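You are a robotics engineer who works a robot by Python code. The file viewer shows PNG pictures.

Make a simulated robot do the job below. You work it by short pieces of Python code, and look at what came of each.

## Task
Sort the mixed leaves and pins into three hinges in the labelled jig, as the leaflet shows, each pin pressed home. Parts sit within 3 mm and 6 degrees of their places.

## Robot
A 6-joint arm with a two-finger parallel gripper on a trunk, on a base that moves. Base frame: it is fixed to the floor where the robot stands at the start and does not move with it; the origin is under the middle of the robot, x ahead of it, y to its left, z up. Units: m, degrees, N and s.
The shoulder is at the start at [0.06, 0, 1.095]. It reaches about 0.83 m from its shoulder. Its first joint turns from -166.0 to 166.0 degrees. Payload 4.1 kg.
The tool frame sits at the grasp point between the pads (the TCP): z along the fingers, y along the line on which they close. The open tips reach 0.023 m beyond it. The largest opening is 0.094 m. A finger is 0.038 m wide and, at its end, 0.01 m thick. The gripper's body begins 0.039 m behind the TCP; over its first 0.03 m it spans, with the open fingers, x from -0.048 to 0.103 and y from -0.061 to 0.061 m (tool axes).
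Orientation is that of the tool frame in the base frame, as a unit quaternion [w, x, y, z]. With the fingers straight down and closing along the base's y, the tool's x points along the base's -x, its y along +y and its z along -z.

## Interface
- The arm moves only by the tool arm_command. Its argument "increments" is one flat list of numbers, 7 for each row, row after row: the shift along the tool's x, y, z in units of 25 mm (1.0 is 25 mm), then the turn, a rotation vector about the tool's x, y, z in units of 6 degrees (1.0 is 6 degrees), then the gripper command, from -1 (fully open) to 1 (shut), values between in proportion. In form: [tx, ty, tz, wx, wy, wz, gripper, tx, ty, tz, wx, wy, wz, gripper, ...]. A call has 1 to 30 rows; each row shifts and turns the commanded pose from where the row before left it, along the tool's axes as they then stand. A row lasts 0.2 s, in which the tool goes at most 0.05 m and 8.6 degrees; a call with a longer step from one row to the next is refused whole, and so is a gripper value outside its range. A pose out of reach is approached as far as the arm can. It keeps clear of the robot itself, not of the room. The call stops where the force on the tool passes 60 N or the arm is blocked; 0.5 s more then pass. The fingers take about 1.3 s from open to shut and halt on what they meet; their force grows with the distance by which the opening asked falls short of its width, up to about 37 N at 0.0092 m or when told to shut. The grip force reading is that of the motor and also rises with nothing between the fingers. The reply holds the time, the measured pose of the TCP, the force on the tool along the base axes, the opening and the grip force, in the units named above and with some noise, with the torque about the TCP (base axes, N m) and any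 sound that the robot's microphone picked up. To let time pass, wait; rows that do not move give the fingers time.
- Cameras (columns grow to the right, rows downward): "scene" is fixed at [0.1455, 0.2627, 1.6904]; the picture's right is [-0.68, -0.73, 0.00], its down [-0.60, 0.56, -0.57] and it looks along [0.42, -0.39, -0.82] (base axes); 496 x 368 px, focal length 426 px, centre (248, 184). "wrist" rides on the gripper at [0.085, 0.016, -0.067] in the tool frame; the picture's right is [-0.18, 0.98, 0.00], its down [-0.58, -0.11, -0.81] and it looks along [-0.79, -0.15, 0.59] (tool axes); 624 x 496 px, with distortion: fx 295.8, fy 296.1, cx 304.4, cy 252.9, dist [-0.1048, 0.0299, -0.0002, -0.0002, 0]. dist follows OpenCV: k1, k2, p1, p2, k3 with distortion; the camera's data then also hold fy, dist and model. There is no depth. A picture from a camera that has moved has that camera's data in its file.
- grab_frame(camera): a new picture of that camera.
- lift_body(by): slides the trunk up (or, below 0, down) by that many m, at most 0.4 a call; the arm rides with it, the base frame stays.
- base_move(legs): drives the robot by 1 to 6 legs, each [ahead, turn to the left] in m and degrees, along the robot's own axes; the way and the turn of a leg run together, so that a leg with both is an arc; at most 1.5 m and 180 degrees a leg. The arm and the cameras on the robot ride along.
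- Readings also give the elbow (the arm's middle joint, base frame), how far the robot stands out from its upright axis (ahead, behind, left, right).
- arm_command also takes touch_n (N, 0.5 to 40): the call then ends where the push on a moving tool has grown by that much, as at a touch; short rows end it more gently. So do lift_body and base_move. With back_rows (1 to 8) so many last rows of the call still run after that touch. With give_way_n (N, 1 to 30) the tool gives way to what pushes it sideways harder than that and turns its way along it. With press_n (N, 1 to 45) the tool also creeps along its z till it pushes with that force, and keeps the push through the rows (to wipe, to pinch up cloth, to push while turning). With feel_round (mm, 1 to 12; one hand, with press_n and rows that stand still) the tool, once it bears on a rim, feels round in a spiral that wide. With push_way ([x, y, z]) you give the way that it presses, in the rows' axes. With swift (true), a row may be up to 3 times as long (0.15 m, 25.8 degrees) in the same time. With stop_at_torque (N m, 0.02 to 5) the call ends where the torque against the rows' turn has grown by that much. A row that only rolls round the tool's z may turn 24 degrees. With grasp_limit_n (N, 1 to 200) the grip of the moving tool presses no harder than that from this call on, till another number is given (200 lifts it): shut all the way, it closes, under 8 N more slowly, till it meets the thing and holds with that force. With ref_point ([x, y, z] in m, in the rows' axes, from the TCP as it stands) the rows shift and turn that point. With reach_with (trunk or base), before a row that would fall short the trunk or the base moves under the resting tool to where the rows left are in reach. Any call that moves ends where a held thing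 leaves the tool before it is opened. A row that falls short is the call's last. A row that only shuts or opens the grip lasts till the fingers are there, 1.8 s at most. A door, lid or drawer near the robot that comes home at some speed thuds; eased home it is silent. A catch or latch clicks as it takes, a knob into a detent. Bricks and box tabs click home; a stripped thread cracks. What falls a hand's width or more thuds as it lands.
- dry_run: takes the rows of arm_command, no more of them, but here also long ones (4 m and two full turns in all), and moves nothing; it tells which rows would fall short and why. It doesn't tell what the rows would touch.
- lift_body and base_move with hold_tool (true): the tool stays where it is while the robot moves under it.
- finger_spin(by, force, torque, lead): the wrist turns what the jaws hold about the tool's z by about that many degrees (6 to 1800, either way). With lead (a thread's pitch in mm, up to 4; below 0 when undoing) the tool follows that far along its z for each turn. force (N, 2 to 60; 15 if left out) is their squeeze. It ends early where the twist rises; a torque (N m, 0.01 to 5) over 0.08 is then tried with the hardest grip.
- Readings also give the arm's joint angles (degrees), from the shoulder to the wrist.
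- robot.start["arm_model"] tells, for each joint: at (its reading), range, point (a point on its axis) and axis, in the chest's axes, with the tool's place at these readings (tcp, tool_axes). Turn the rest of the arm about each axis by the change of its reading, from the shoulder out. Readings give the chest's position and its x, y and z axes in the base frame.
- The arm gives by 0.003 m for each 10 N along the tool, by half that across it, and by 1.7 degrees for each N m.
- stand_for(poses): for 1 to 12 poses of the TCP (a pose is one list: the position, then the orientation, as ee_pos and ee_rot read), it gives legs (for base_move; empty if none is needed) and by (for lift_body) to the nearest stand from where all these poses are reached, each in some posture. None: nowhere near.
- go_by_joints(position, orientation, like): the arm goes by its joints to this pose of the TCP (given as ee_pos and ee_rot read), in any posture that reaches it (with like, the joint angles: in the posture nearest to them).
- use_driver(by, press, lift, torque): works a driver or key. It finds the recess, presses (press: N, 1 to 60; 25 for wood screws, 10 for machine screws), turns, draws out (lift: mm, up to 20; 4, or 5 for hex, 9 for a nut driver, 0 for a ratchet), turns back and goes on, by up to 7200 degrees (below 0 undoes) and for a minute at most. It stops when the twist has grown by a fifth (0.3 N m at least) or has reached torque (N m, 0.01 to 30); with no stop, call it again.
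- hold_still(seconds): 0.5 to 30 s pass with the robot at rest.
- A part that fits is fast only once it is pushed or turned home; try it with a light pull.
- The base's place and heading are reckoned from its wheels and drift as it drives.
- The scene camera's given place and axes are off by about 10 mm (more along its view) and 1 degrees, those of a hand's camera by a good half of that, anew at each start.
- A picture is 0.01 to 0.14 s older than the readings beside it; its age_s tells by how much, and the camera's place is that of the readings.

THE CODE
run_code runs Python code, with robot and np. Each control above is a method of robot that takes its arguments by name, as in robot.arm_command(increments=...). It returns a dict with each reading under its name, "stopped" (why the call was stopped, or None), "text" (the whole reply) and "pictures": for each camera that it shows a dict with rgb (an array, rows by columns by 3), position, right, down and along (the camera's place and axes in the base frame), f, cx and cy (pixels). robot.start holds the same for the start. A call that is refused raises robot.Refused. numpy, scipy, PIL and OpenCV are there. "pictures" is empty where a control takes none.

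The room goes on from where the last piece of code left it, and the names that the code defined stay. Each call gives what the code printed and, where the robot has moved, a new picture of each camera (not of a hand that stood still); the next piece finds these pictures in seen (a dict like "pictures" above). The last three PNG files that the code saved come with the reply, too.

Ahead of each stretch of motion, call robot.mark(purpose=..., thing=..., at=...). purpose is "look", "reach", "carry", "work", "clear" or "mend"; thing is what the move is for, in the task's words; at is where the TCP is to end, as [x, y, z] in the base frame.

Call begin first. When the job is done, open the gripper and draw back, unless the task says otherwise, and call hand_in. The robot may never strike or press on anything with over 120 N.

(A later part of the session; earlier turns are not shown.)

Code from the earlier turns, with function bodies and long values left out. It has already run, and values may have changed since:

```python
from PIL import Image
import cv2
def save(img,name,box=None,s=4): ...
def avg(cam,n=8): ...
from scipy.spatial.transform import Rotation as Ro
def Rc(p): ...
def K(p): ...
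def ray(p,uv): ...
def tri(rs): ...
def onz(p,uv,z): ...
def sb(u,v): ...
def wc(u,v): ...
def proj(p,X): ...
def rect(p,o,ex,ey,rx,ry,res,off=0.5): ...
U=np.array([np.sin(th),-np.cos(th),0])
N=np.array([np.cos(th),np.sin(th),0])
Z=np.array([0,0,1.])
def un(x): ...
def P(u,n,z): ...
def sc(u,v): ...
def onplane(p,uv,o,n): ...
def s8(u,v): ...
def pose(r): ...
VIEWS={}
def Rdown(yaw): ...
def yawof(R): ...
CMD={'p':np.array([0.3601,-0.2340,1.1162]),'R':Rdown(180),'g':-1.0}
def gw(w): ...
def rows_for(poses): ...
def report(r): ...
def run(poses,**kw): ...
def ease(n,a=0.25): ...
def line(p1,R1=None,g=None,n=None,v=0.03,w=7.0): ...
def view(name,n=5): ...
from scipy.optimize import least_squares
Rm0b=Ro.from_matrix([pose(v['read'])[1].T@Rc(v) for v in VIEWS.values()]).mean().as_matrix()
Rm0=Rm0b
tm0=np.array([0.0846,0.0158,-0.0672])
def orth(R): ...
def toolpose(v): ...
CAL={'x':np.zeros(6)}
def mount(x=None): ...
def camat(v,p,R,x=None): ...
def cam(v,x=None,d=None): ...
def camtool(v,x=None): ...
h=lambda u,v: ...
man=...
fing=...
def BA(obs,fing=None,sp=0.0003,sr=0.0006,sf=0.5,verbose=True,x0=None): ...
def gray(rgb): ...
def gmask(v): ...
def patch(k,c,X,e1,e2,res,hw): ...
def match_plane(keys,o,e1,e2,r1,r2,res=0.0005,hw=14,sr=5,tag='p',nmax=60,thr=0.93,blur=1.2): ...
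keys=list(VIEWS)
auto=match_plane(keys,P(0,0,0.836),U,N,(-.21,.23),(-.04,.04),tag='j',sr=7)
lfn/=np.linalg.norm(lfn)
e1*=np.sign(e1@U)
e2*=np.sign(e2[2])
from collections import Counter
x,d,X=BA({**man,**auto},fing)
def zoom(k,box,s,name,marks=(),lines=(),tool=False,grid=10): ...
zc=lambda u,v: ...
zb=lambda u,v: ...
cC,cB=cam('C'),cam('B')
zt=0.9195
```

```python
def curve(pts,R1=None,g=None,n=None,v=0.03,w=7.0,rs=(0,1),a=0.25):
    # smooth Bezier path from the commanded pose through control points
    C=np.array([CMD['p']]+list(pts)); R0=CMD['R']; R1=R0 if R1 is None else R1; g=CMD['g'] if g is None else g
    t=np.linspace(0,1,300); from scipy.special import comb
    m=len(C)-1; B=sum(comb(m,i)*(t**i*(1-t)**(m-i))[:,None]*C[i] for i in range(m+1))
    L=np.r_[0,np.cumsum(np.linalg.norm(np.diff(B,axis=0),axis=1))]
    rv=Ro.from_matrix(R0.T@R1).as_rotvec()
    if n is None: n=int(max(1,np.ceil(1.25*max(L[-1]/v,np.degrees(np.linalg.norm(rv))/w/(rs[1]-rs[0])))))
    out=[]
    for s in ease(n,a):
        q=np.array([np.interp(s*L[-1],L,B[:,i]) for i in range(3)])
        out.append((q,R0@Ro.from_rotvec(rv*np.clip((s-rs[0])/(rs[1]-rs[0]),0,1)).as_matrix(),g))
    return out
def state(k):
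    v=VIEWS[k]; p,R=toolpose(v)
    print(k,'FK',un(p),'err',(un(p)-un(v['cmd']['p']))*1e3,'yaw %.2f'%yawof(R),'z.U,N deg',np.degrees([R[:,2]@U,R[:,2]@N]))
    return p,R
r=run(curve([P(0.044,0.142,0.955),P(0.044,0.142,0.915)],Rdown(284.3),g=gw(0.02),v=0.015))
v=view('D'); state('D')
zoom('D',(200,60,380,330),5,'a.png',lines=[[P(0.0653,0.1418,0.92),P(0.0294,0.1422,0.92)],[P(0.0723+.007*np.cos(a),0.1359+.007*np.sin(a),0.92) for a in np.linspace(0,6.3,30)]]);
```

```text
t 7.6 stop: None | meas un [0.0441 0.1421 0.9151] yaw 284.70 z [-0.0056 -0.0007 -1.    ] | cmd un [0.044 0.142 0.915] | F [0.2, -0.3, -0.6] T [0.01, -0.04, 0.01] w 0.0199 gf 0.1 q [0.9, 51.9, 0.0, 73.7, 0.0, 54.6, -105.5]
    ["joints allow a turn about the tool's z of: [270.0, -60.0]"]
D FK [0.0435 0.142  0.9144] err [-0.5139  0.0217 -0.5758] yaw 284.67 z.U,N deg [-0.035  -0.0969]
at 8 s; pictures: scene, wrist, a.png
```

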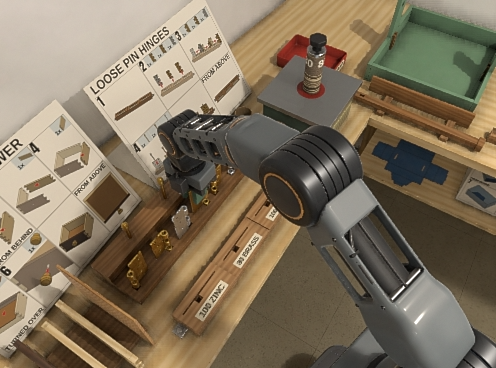

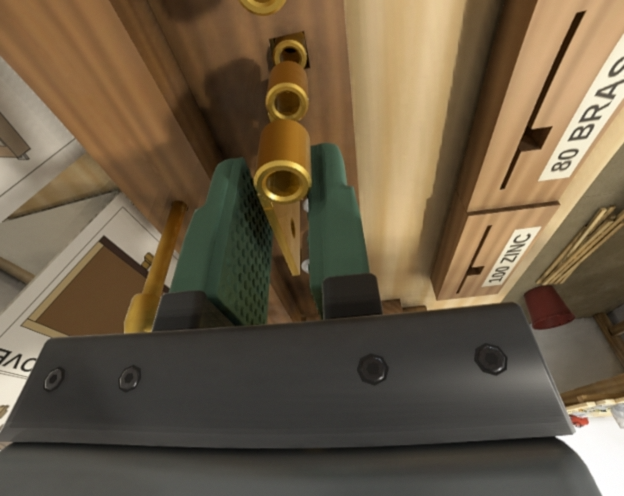

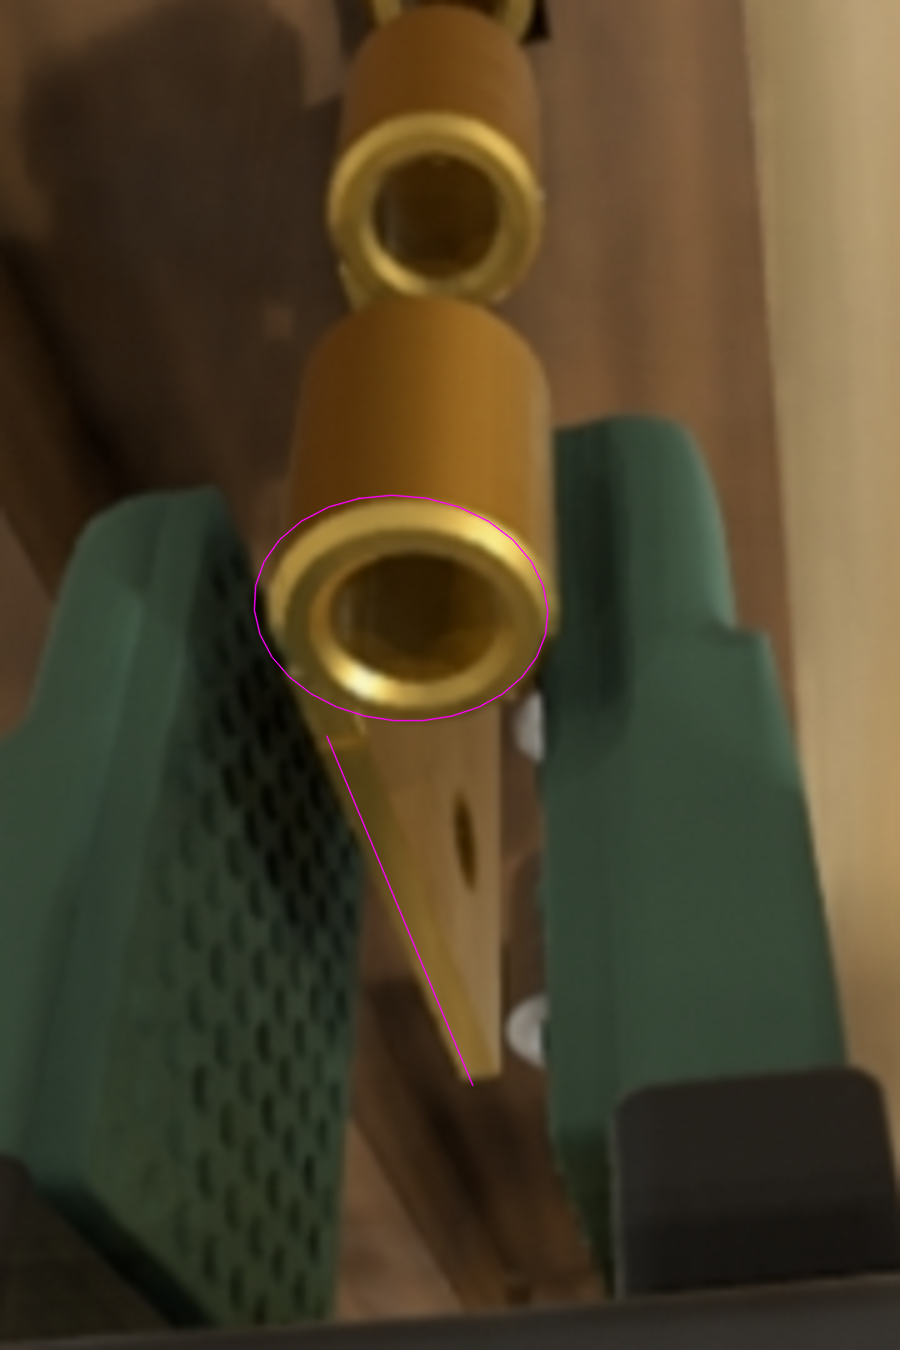

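```python
r=run([(P(0.044,0.1415,0.915),CMD['R'],1.0)]+[(P(0.044,0.1415,0.915),CMD['R'],1.0)]*4)
v=view('E'); state('E')
zoom('E',(200,20,380,330),4,'a.png');
```

```text
t 9.4 stop: None | meas un [0.0445 0.1417 0.915 ] yaw 284.13 z [-0.0028 -0.0003 -1.    ] | cmd un [0.044  0.1415 0.915 ] | F [1.1, -0.1, 0.6] T [0.04, -0.06, 0.02] w 0.0025 gf 36.8 q [1.0, 51.8, 0.0, 73.9, 0.0, 54.3, -105.1]
    ['mean force: [0.91, 0.27, -0.04]', "joints allow a turn about the tool's z of: [270.0, -60.0]"]
E FK [0.0443 0.1419 0.9148] err [ 0.3387  0.3706 -0.2119] yaw 284.12 z.U,N deg [0.0121 0.0199]
at 9 s; pictures: scene, wrist, a.png
```

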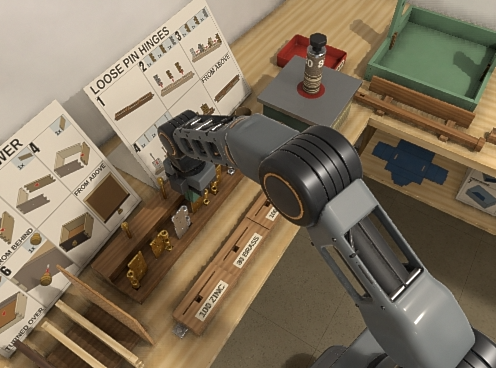

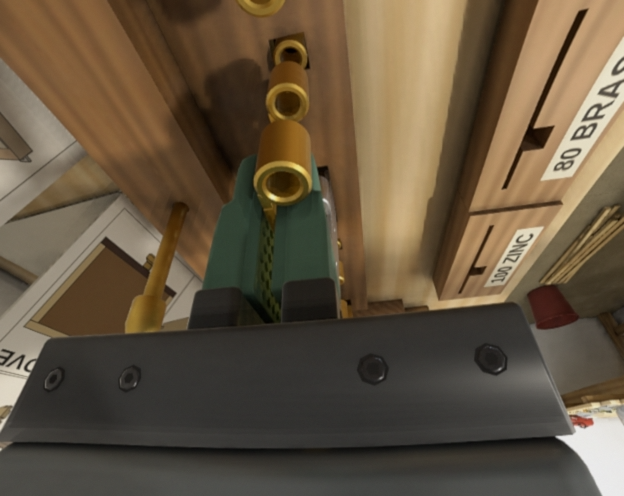

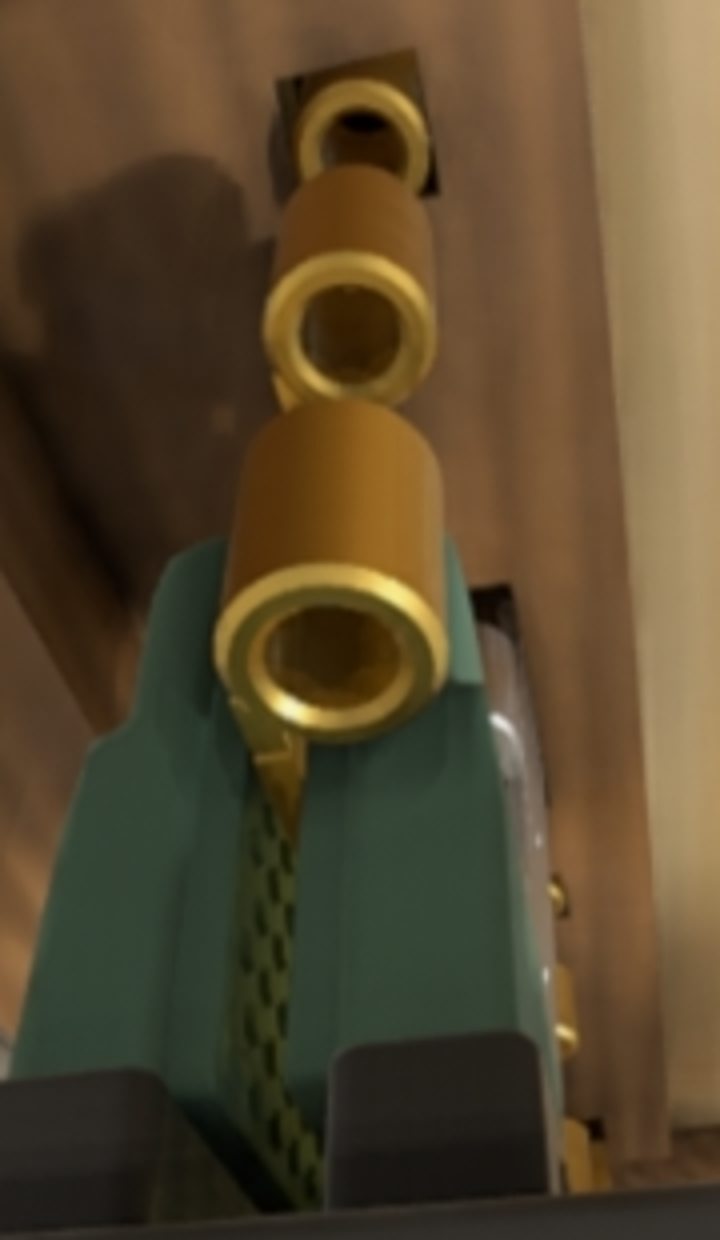

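```python
def still(n,g=None): return [(CMD['p'].copy(),CMD['R'],CMD['g'] if g is None else g)]*n
def hold(poses,n=1): return poses+[poses[-1]]*n
def path(way,R1=None,g=None,n=None,v=0.03,w=7.0,rs=(0,1),rad=0.02,v0=None,a=0.25):
    # polyline through waypoints with rounded corners
    Wp=[CMD['p']]+[np.array(q) for q in way]; pts=[Wp[0]]
    for i in range(1,len(Wp)-1):
        a_,b_,c_=Wp[i-1:i+2]; r1=min(rad,np.linalg.norm(a_-b_)*.5); r2=min(rad*2,np.linalg.norm(c_-b_)*.5)
        s=b_+(a_-b_)/np.linalg.norm(a_-b_)*r1; e=b_+(c_-b_)/np.linalg.norm(c_-b_)*r2
        pts+=[(1-t)**2*s+2*t*(1-t)*b_+t*t*e for t in np.linspace(0,1,20)]
    pts.append(Wp[-1]); B=np.array(pts); L=np.r_[0,np.cumsum(np.linalg.norm(np.diff(B,axis=0),axis=1))]
    R0=CMD['R']; R1=R0 if R1 is None else R1; g=CMD['g'] if g is None else g
    rv=Ro.from_matrix(R0.T@R1).as_rotvec()
    if n is None: n=int(max(1,np.ceil(1.25*max(L[-1]/v,np.degrees(np.linalg.norm(rv))/w/(rs[1]-rs[0])))))
    return [(np.array([np.interp(s*L[-1],L,B[:,i]) for i in range(3)]),R0@Ro.from_rotvec(rv*np.clip((s-rs[0])/(rs[1]-rs[0]),0,1)).as_matrix(),g) for s in ease(n,a)]
robot.mark(purpose='carry',thing='100 brass three-knuckle leaf',at=P(0.113,0.017,0.915).tolist())
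pp=path([P(0.044,0.1415,0.958),P(0.06,0.105,0.958),P(0.105,0.045,0.95)],Rdown(284.7),v=0.018,rad=0.015,rs=(0.3,1),a=0.35)
for q in pp: print(un(q[0]))
r=run(hold(pp,2))
v=view('F'); state('F'); save(v['rgb'],'a.png',None,2.5)
```

```text
[0.044  0.1415 0.9202]
[0.044  0.1415 0.9302]
[0.044  0.1414 0.9451]
[0.0488 0.1306 0.9572]
[0.0563 0.1139 0.9579]
[0.0658 0.0981 0.9568]
[0.0764 0.0831 0.9551]
[0.0873 0.0686 0.9531]
[0.0961 0.0569 0.9516]
[0.102  0.0491 0.9505]
[0.105 0.045 0.95 ]
t 12.1 stop: None | meas un [0.1062 0.046  0.9509] yaw 284.63 z [-0.0028 -0.0004 -1.    ] | cmd un [0.105 0.045 0.95 ] | F [0.3, -0.4, -2.0] T [-0.02, 0.01, 0.02] w 0.0025 gf 36.9 q [11.0, 37.1, 0.0, 94.1, 0.0, 48.9, -115.5]
    ['mean force: [-0.21, -0.14, -1.33]', "joints allow a turn about the tool's z of: [280.0, -50.0]"]
F FK [0.1072 0.0462 0.9501] err [2.2103 1.1832 0.1404] yaw 284.49 z.U,N deg [-0.0225  0.0253]
at 12 s; pictures: scene, wrist, a.png
```

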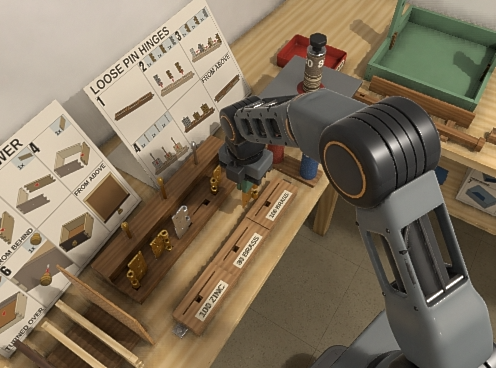

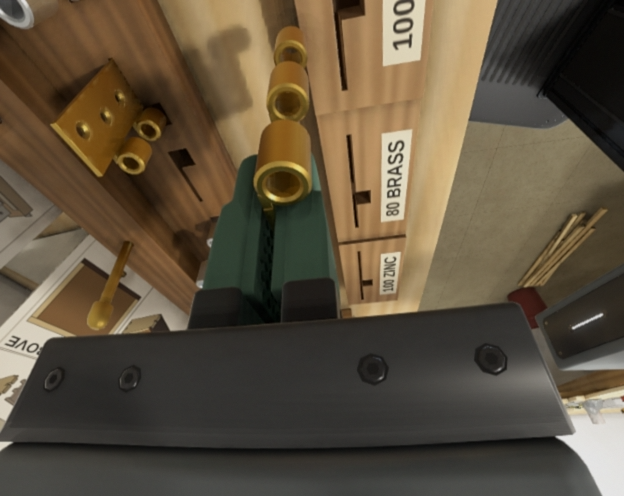

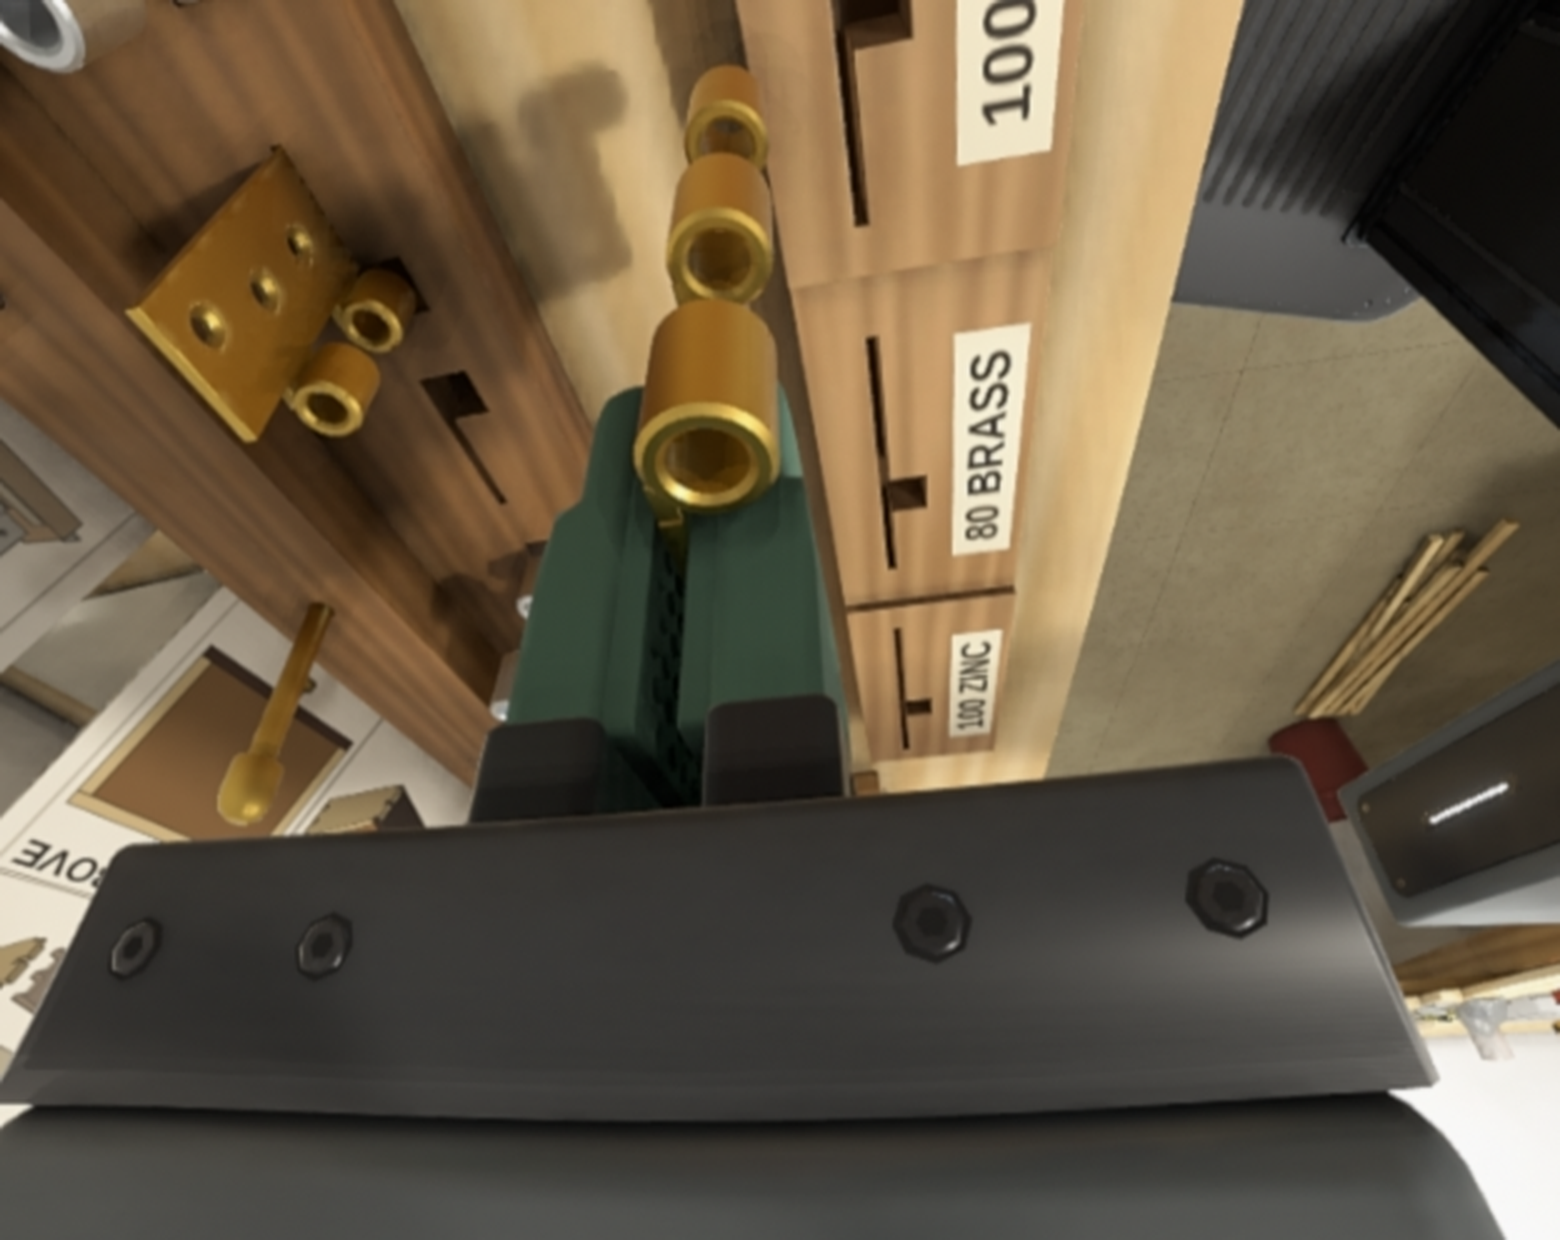

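```python
from scipy.sparse import lil_matrix
def heldbox(x0,x1,y0,y1,z0,z1): return np.array([[x,y,z] for x in(x0,x1) for y in(y0,y1) for z in(z0,z1)])
for k in 'DEF': VIEWS[k]['held']=heldbox(-.02,.037,-.003,.015,-.008,.097)
def BA(obs,fing=None,sp=0.0004,sr=0.0008,sf=0.5,verbose=True,sig=0.25,iters=8):
    # Gauss-Newton with Huber weights, numeric jacobians by blocks
    names=list(obs); vs=[k for k in VIEWS if any(k in o for o in obs.values())]
    cs={k:cam(k) for k in vs}
    X=np.array([tri([ray(cs[k],uv) for k,uv in obs[n].items()])[0] for n in names])
    idx={k:np.array([i for i,n in enumerate(names) if k in obs[n]]) for k in vs}
    uvs={k:np.array([obs[names[i]][k] for i in idx[k]]) for k in vs}
    nv=len(vs); n0=10+6*nv
    x=np.concatenate([CAL['x'],[0.018,-0.018,0.023,0.001]]+[VIEWS[k].get('d',np.zeros(6)) for k in vs]+[X.ravel()])
    def prior(x):
        d=x[10:n0].reshape(-1,6); fx1,fx2,fz,fy=x[6:10]
        out=[(d[:,:3]/sp).ravel(),(d[:,3:]/sr).ravel(),x[:3]/0.01,x[3:6]/0.012,np.array([(fx1+fx2)/0.0005,(fx1-fx2-0.038)/0.002,(fz-0.023)/0.0007,fy/0.001])]
        for k,(w,a,b,c) in (fing or {}).items():
            y=w/2+fy
            out.append(((proj(camtool(k,x[:6]),np.array([[fx1,-y,fz],[fx2,-y,fz],[fx1,y,fz]]))-np.array([a,b,c]))/sf).ravel())
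        out.append(extra_prior(x[:6]))
        return np.concatenate(out)
    import scipy.sparse as sps, scipy.sparse.linalg as spl
    for it in range(iters):
        Js=[];rs=[];err={}
        X=x[n0:].reshape(-1,3)
        for j,k in enumerate(vs):
            par=np.r_[x[:6],x[10+6*j:16+6*j]]; f=lambda par,X:proj(cam(k,par[:6],par[6:]),X)
            Xi=X[idx[k]]; f0=f(par,Xi); e=f0-uvs[k]; err[k]=e
            nr=np.linalg.norm(e,axis=1)/sig; w=np.repeat(np.sqrt(1/(1+(nr/2.5)**2)),2)/sig
            J=np.zeros((2*len(Xi),len(x))); cols=list(range(6))+list(range(10+6*j,16+6*j))
            for a in range(12):
                q=par.copy(); q[a]+=1e-6; J[:,cols[a]]=(f(q,Xi)-f0).ravel()/1e-6
            for a in range(3):
                D=(f(par,Xi+np.eye(3)[a]*1e-6)-f0)/1e-6
                J[np.arange(len(Xi))*2,n0+3*idx[k]+a]=D[:,0]; J[np.arange(len(Xi))*2+1,n0+3*idx[k]+a]=D[:,1]
            Js.append(sps.csr_matrix(J*w[:,None])); rs.append(e.ravel()*w)
        p0=prior(x); J=np.zeros((len(p0),len(x)))
        for a in range(n0):
            q=x.copy(); q[a]+=1e-6; J[:,a]=(prior(q)-p0)/1e-6
        Js.append(sps.csr_matrix(J)); rs.append(p0)
        J=sps.vstack(Js).tocsc(); r=np.concatenate(rs)
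        x=x-spl.spsolve((J.T@J+sps.eye(len(x))*1e3).tocsc(),J.T@r)
    CAL['x']=x[:6].copy()
    for j,k in enumerate(vs): VIEWS[k]['d']=x[10+6*j:16+6*j].copy()
    if verbose:
        print('mount dt',x[:3]*1e3,'drot',np.degrees(x[3:6]),'finger',x[6:10]*1e3)
        for k in vs:
            d=VIEWS[k]['d']; print(k,len(err[k]),'med %.2f'%np.median(np.linalg.norm(err[k],axis=1)),np.array([d[:3]@U,d[:3]@N,d[2]])*1e3,np.degrees([d[3:]@U,d[3:]@N,d[5]]))
    return dict(zip(names,x[n0:].reshape(-1,3)))
def extra_prior(x): return np.zeros(0)
def fitplane(Xs):
    Xs=np.array(Xs); c=Xs.mean(0); n=np.linalg.svd(Xs-c)[2][2]; return c,n*np.sign(n[2])
LP=[X[k] for k in X if k[0]=='l' and k[1:].isdigit()]
def automatch(keys,sr=6):
    a={}
    a.update(match_plane(keys,P(0,0,0.838),U,N,(0.075,.23),(-.04,.04),tag='ja',sr=sr,res=0.0004,hw=16))
    a.update(match_plane(keys,P(0,0,0.834),U,N,(-.055,.085),(-.04,.04),tag='jb',sr=sr,res=0.0004,hw=16))
    a.update(match_plane(keys,P(0,0,0.838),U,N,(-.21,-.05),(-.04,.04),tag='jc',sr=sr,res=0.0004,hw=16))
    a.update(match_plane(keys,X0lf,e1,e2,(-.25,0.0),(0,.3),tag='l',res=0.0008,sr=sr+2))
    a.update(match_plane(keys,P(0,0,0),U,N,(-1.3,.3),(-.9,-.1),tag='f',res=0.004,sr=sr,thr=0.9,nmax=30))
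    return a
X0lf=X['lf1'].copy()
auto=automatch(list(VIEWS),8)
print(len(auto),Counter(k[:2] if k[0]=='j' else k[0] for k in auto))
for k in('L4top','L4mid','L4bot'): man.pop(k,None)
man['L4top']={'C':zc(275,551),'B':zb(243,880),'D':(200+414/5,60+608/5)}
X=BA({**man,**auto},fing)
def top(k,ur,nr,z,res=0.0001):
    return rect(cam(k),P(0,0,z),U,-N,ur,(-nr[1],-nr[0]),res)
Image.fromarray(np.vstack([top(k,(0.085,0.22),(-0.005,0.025),0.838) for k in('start','A','B','F')])).save('a.png')
Image.fromarray(np.vstack([top(k,(-0.05,0.085),(-0.005,0.025),0.834) for k in('A','C','D','F')])).save('b.png')
for t in('ja','jb','jc'): print(t,np.median([X[k][2] for k in X if k.startswith(t) and len(auto[k])>2]))
```

```text
91 Counter({'jc': 28, 'jb': 25, 'ja': 17, 'f': 17, 'l': 4})
mount dt [-10.824    4.2691   7.9474] drot [-0.0459 -0.6205  0.2133] finger [ 18.1588 -17.8969  22.971    0.8371]
start 56 med 0.09 [-0.1692 -0.2616 -0.1172] [-0.0255 -0.009   0.0149]
A 53 med 0.11 [ 0.6191  0.1542 -0.0057] [-0.0013 -0.054  -0.0631]
B 31 med 0.13 [-0.3826 -0.2241 -0.4152] [0.0132 0.0587 0.0111]
C 60 med 0.07 [-0.1466 -0.063  -0.2016] [-0.0429  0.0373 -0.0105]
D 59 med 0.05 [0.6995 0.2773 0.8271] [-0.0111 -0.0151 -0.0305]
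E 55 med 0.06 [0.1471 0.3782 0.0198] [-0.0072 -0.0167  0.0434]
F 52 med 0.07 [-0.7714 -0.2652 -0.1116] [ 0.0404 -0.0077  0.0589]
ja 0.8371695033203062
jb 0.8334603334602633
jc 0.8374204951497223
at 12 s; pictures: a.png, b.png
```

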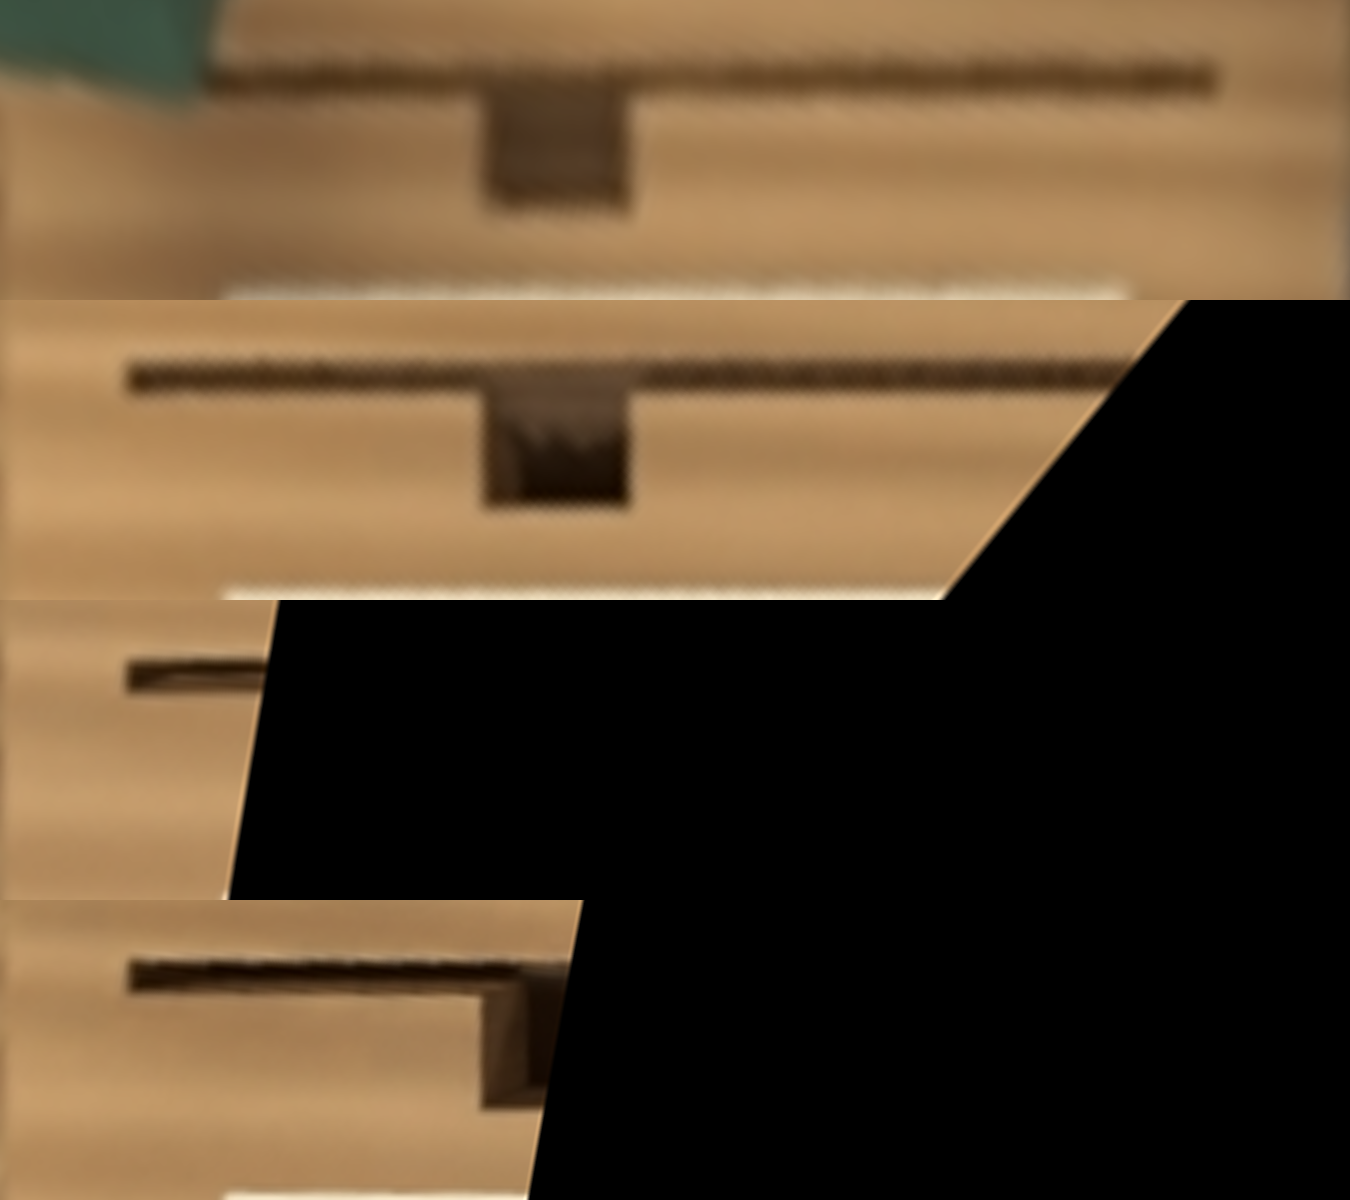

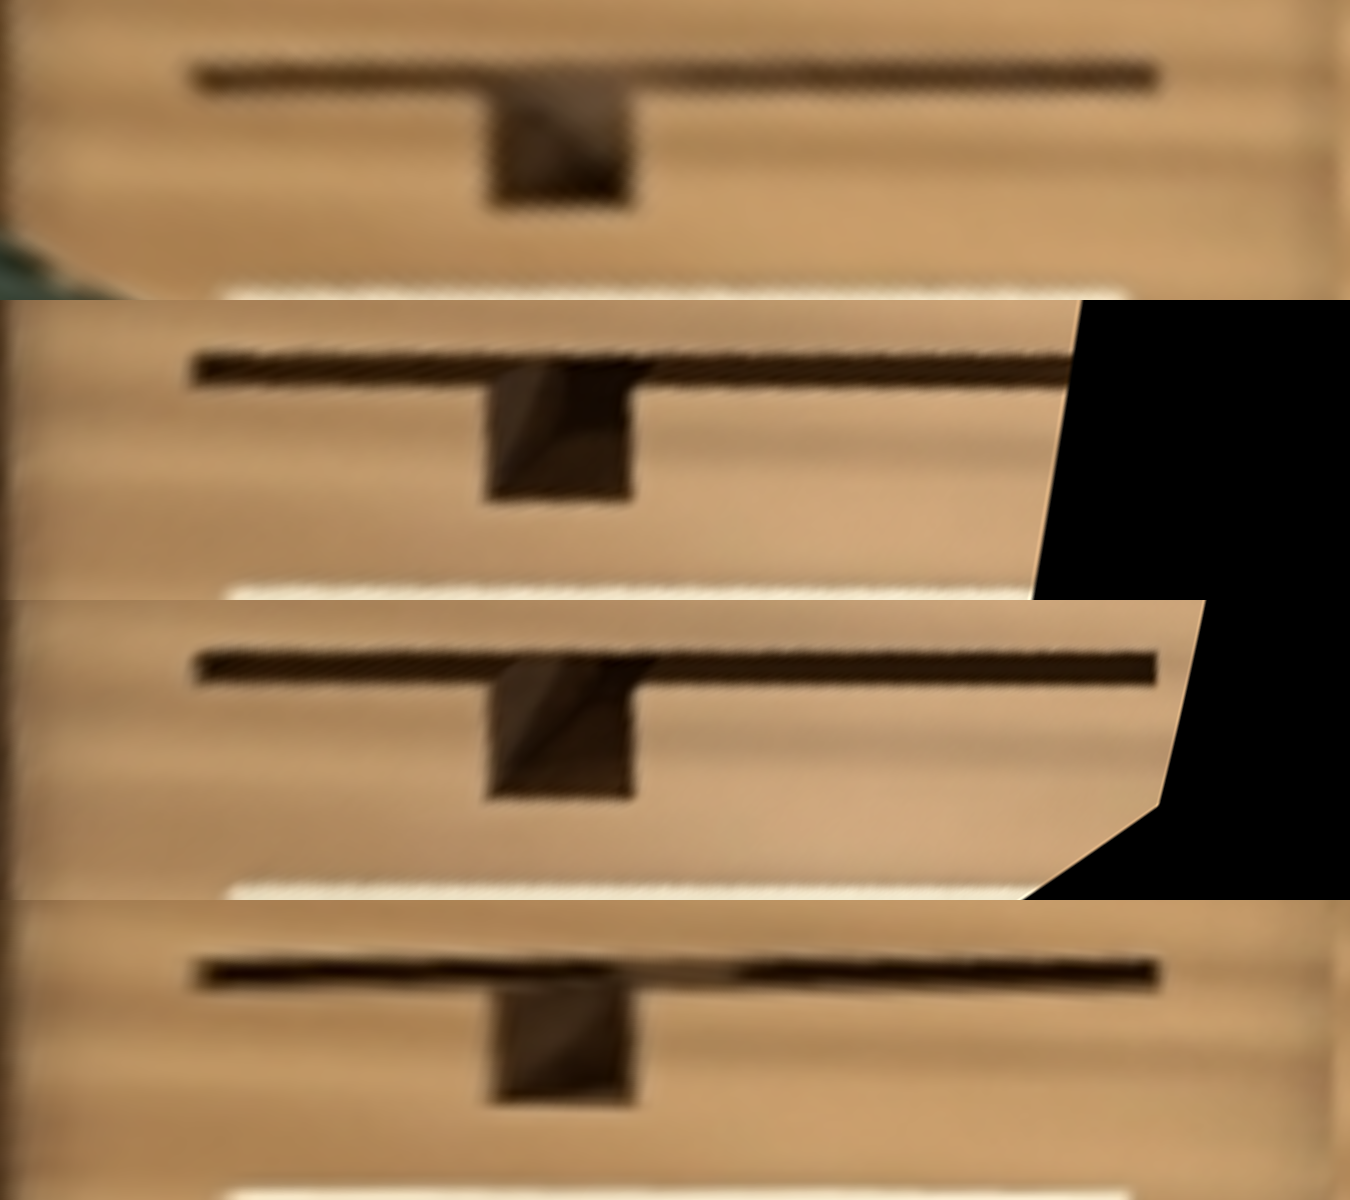

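```python
from scipy.ndimage import map_coordinates, gaussian_filter1d
def samp(v,c,G,ch=None):
    uv=proj(c,G)-.5; g=gray(v['f32']) if ch is None else ch
    return map_coordinates(g,[uv[...,1],uv[...,0]],order=3,mode='constant',cval=np.nan)
def edge(k,a,b,dirn,sign,half=0.0012,c=None):
    # offset along dirn of the strongest edge near the segment a-b (sign: +1 dark->bright along dirn)
    v=VIEWS[k]; c=c or cam(k); t=np.linspace(0,1,25); s=np.arange(-half-.0006,half+.0006,0.00005)
    G=(a+(b-a)*t[:,None])[:,None,:]+s[None,:,None]*dirn
    uv=proj(c,G).reshape(-1,2)
    if uv.min()<2 or uv[:,0].max()>621 or uv[:,1].max()>493: return np.nan
    pr=samp(v,c,G).mean(0); g=sign*gaussian_filter1d(pr,2,order=1); g[:12]=0; g[-12:]=0
    i=g.argmax(); w=np.clip(g-0.5*g[i],0,None); lo=i;hi=i
    while lo>0 and w[lo-1]>0: lo-=1
    while hi<len(w)-1 and w[hi+1]>0: hi+=1
    return (w[lo:hi+1]*s[lo:hi+1]).sum()/w[lo:hi+1].sum()
ST={'b100':dict(u=0.1407,n=0.0172,z=0.8372,W=0.0429,Lg=0.066),'b80':dict(u=0.006,n=0.0177,z=0.8333,W=0.0367,Lg=0.0598),'z100':dict(u=-0.1292,n=0.018,z=0.8372,W=0.0429,Lg=0.066)}
def slotmeas(k,s):
    S=ST[s]; u,n,z=S['u'],S['n'],S['z']; o={}
    for nm,(u0,u1) in {'s':(u-S['W']+.002,u-S['W']+.014),'m':(u-.022,u-.010),'l':(u+S['Lg']-.02,u+S['Lg']-.003)}.items():
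        a=n+.0016+edge(k,P(u0,n+.0016,z),P(u1,n+.0016,z),N,1); b=n-.0016+edge(k,P(u0,n-.0016,z),P(u1,n-.0016,z),N,-1)
        o['n_'+nm]=(a+b)/2; o['w_'+nm]=a-b
    o['uL']=u-.0073+edge(k,P(u-.0073,n-.004,z),P(u-.0073,n-.011,z),U,-1); o['uR']=u+.0073+edge(k,P(u+.0073,n-.004,z),P(u+.0073,n-.011,z),U,1)
    o['nF']=n-.013+edge(k,P(u-.006,n-.013,z),P(u-.002,n-.013,z),N,-1)
    o['uS']=u-S['W']+edge(k,P(u-S['W'],n-.0005,z),P(u-S['W'],n+.0005,z),U,-1); o['uE']=u+S['Lg']+edge(k,P(u+S['Lg'],n-.0005,z),P(u+S['Lg'],n+.0005,z),U,1)
    return o
for s in ST:
    print(s)
    for k in VIEWS: print('  ',k,' '.join('%s %.2f'%(a,b*1e3) for a,b in slotmeas(k,s).items()))
ex,ey,ez=np.eye(3)
def ringview(k,zs,xc=0.028,yc=0.0058,res=0.00005,h=0.011):
    ims=[]
    for z in zs:
        im=rect(camtool(k),np.array([xc,yc,z]),ey,-ex,(-h,h),(-h,h),res).copy(); m=im.shape[0]//2
        for r_ in(0.007,0.004): cv2.circle(im,(m,m),int(r_/res),(255,0,255),1,cv2.LINE_AA)
        ims.append(im)
    return np.hstack(ims)
Image.fromarray(np.vstack([ringview(k,[-0.005,0.035,0.075,0.095])[:, :] for k in 'EF'])).save('a.png')
```

```text
b100
   start n_s 17.41 w_s 3.17 n_m 17.48 w_m 3.11 n_l 17.52 w_l 3.34 uL 133.15 uR 147.94 nF 4.50 uS 97.42 uE 206.79
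   A n_s 17.57 w_s 2.95 n_m 17.55 w_m 2.94 n_l nan w_l nan uL 133.04 uR 147.74 nF 4.60 uS 97.41 uE nan
   B n_s nan w_s nan n_m nan w_m nan n_l nan w_l nan uL nan uR nan nF nan uS 97.37 uE nan
   C n_s nan w_s nan n_m nan w_m nan n_l nan w_l nan uL nan uR nan nF nan uS nan uE nan
   D n_s nan w_s nan n_m nan w_m nan n_l nan w_l nan uL nan uR nan nF nan uS nan uE nan
   E n_s nan w_s nan n_m nan w_m nan n_l nan w_l nan uL nan uR nan nF nan uS nan uE nan
   F n_s 17.24 w_s 3.22 n_m 17.15 w_m 3.31 n_l nan w_l nan uL 132.84 uR nan nF nan uS 97.42 uE nan
b80
   start n_s 17.37 w_s 3.10 n_m 17.39 w_m 3.09 n_l 17.49 w_l 3.23 uL -1.75 uR 12.88 nF 4.47 uS -31.46 uE 65.65
   A n_s 17.46 w_s 2.91 n_m 17.47 w_m 2.92 n_l 17.57 w_l 3.08 uL -1.61 uR 12.89 nF 4.50 uS -31.13 uE 65.43
   B n_s 17.65 w_s 5.31 n_m 16.70 w_m 3.26 n_l 17.38 w_l 3.39 uL -1.76 uR 12.77 nF 3.85 uS -31.08 uE 65.28
   C n_s 17.73 w_s 3.17 n_m 17.70 w_m 3.22 n_l nan w_l nan uL -1.85 uR 12.77 nF 4.52 uS -31.21 uE nan
   D n_s 17.80 w_s 3.16 n_m 17.77 w_m 3.18 n_l 17.65 w_l 3.31 uL -1.80 uR 12.81 nF 4.60 uS -31.07 uE 65.35
   E n_s 17.74 w_s 3.17 n_m 17.71 w_m 3.21 n_l 17.58 w_l 3.33 uL -1.79 uR 12.86 nF 4.53 uS -30.83 uE 65.44
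   F n_s 17.72 w_s 2.69 n_m 17.73 w_m 2.73 n_l 17.52 w_l 2.94 uL -1.49 uR 12.81 nF 4.53 uS -30.87 uE 65.33
z100
   start n_s nan w_s nan n_m nan w_m nan n_l 17.59 w_l 3.23 uL nan uR nan nF nan uS nan uE -63.45
code16:16: RuntimeWarning: invalid value encountered in scalar divide
  return (w[lo:hi+1]*s[lo:hi+1]).sum()/w[lo:hi+1].sum()
   A n_s nan w_s nan n_m 18.97 w_m 3.46 n_l 17.80 w_l 2.99 uL -136.97 uR -122.92 nF 5.27 uS -171.53 uE -63.47
   B n_s nan w_s nan n_m nan w_m nan n_l nan w_l nan uL -137.68 uR -122.17 nF 3.86 uS nan uE -62.81
   C n_s 18.07 w_s 3.21 n_m 17.93 w_m 2.97 n_l 17.82 w_l 3.24 uL -136.31 uR -121.96 nF 4.77 uS -171.83 uE -63.49
   D n_s 17.99 w_s 2.83 n_m 17.91 w_m 2.90 n_l 17.85 w_l 3.14 uL -136.35 uR -122.01 nF 4.85 uS -172.00 uE -63.48
   E n_s 18.10 w_s 3.11 n_m 18.08 w_m 3.30 n_l 17.79 w_l 3.08 uL -136.38 uR -122.04 nF 4.82 uS -171.93 uE -63.42
   F n_s 18.10 w_s 2.83 n_m 18.26 w_m 2.71 n_l 17.93 w_l 2.62 uL -136.40 uR -122.08 nF 4.78 uS -172.08 uE -63.30
at 12 s; pictures: a.png
```

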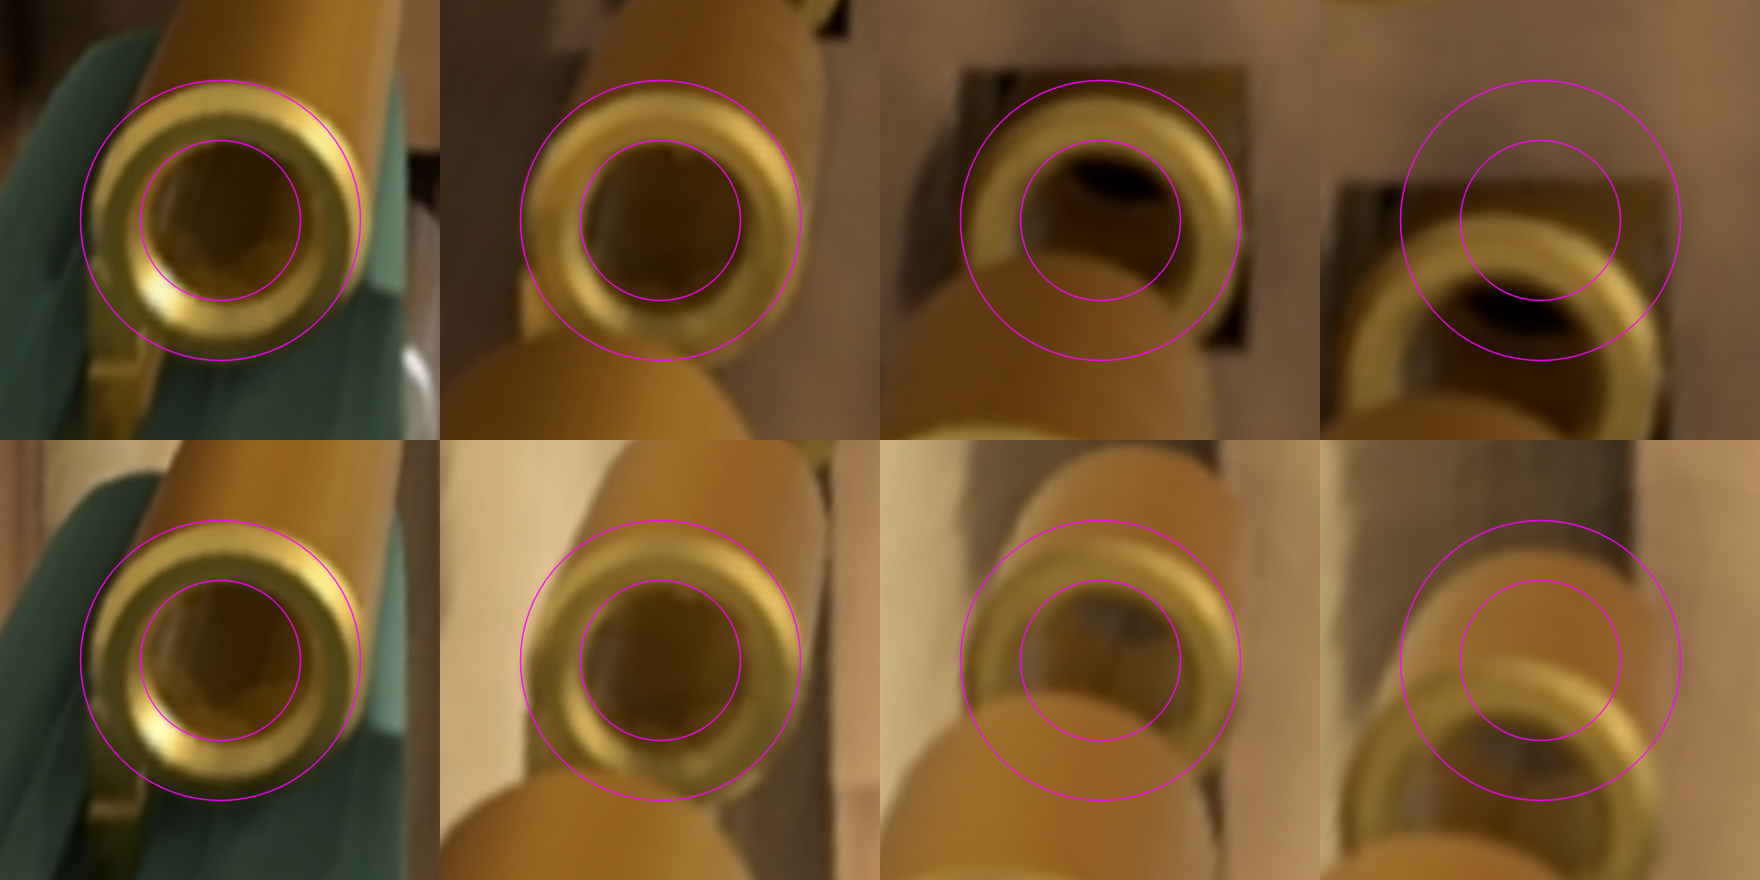

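```python
JY=284.86
def slotn(u): return 0.01765-0.0025*u
HU={'z100':-0.1292,'b80':0.00555,'b100':0.14025}
for s in ST: ST[s]['u']=HU[s]; ST[s]['n']=slotn(HU[s])
PL=[((0.075,.23),(-.04,.04),0.8372),((-.055,.085),(-.04,.04),0.8333),((-.21,-.05),(-.04,.04),0.8372)]
def truepose(k):
    v=VIEWS[k]; p,R=toolpose(v); d=v.get('d',np.zeros(6)); return p+d[:3],Ro.from_rotvec(d[3:]).as_matrix()@R
def localize(k,refs,planes=None,sp=0.0007,sr=0.001,thr=0.93):
    v=VIEWS[k]; v['d']=np.zeros(6)
    for it in range(2):
        Xs=[];uv=[]
        for ref in refs:
            for ur,nr,z in (planes or PL):
                a=match_plane([ref,k],P(0,0,z),U,N,ur,nr,res=0.0004,hw=14,sr=7 if it==0 else 3,thr=thr)
                for o in a.values(): Xs.append(onz(cam(ref),o[ref],z)); uv.append(o[k])
        Xs=np.array(Xs);uv=np.array(uv)
        f=lambda d:np.r_[((proj(cam(k,None,d),Xs)-uv)/0.2).ravel(),d[:3]/sp,d[3:]/sr]
        s=least_squares(f,v['d'],loss='soft_l1',x_scale=1e-3); v['d']=s.x
    e=np.linalg.norm(proj(cam(k),Xs)-uv,axis=1); p,R=truepose(k)
    print(k,'loc n=%d med %.2f'%(len(e),np.median(e)),'TCP',un(p)*1e3,'vs cmd',(un(p)-un(v['cmd']['p']))*1e3,'yaw %.2f'%yawof(R),'lean U,N',np.degrees([R[:,2]@U,R[:,2]@N]))
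    return p,R
r=run(hold(curve([P(0.1122,0.0168,0.948),P(0.1122,0.0168,0.9365)],Rdown(JY),v=0.012),2))
v=view('G'); state('G'); v['held']=VIEWS['F']['held']
p,R=localize('G',['F','E'])
kn=np.array([0.0273,0.0058,0.095])
print('knuckle',un(p+R@kn)*1e3,'target',HU['b100']*1e3,(slotn(HU['b100'])-0.00577)*1e3,'plate end',un(p+R@np.array([-0.015,0,0.095]))*1e3,slotn(0.098))
zoom('G',(220,0,420,200),6,'a.png');
```

```text
t 13.4 stop: None | meas un [0.1126 0.0175 0.9385] yaw 284.95 z [ 0.0016 -0.0012 -1.    ] | cmd un [0.1122 0.0168 0.9365] | F [0.0, -0.7, -2.1] T [-0.03, 0.0, 0.02] w 0.0025 gf 36.6 q [13.2, 35.2, 0.0, 100.3, 0.1, 44.5, -118.3]
    ['mean force: [0.14, 0.03, -1.41]', "joints allow a turn about the tool's z of: [290.0, -50.0]"]
G FK [0.1124 0.0183 0.9369] err [0.2194 1.4605 0.3605] yaw 285.10 z.U,N deg [-0.0685  0.2151]
G loc n=12 med 0.07 TCP [112.3485  16.9351 936.4743] vs cmd [ 0.1485  0.1351 -0.0257] yaw 285.02 lean U,N [-0.0545  0.2096]
knuckle [139.5602  11.493  841.4278] target 140.25 11.529374999999998 plate end [ 97.258   17.277  841.4893] 0.017405
at 13 s; pictures: scene, wrist, a.png
```

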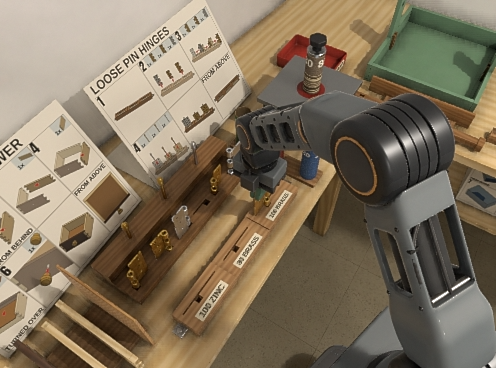

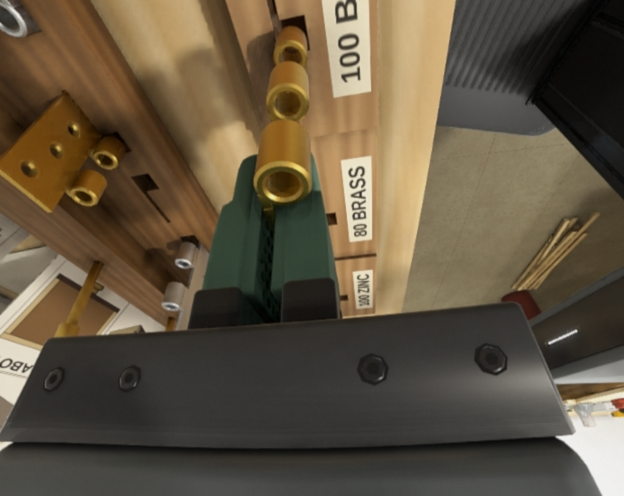

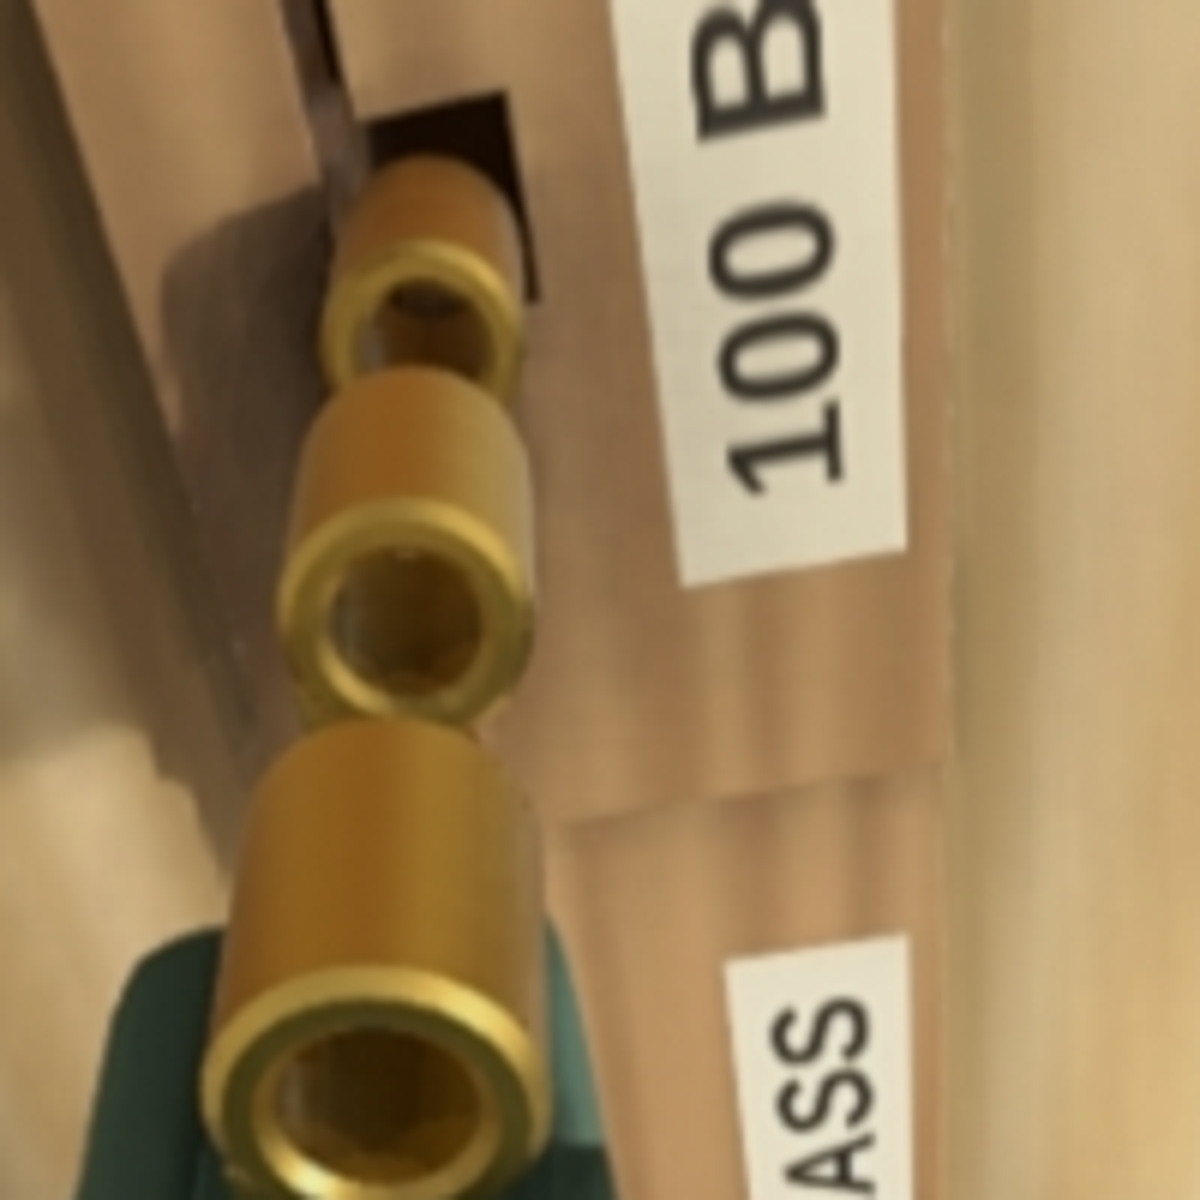

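```python
def holecheck(k,s):
    S=ST[s]; u,n,z=S['u'],S['n'],S['z']
    uR=edge(k,P(u+.00735,n-.005,z),P(u+.00735,n-.012,z),U,1)
    nF=edge(k,P(u+.002,n-.0131,z),P(u+.006,n-.0131,z),N,-1)
    a=edge(k,P(u+.009,n+.0016,z),P(u+.013,n+.0016,z),N,1); b=edge(k,P(u+.009,n-.0016,z),P(u+.013,n-.0016,z),N,-1)
    print('edge offsets mm: uR %.2f nF %.2f slot back %.2f front %.2f'%(uR*1e3,nF*1e3,a*1e3,b*1e3))
holecheck('G','b100')
im=top('G',(0.125,0.16),(-0.002,0.024),0.8372,0.00004).copy()
Image.fromarray(im).save('a.png')
```

```text
edge offsets mm: uR 0.16 nF -0.25 slot back -0.03 front -0.20
at 13 s; pictures: a.png
```

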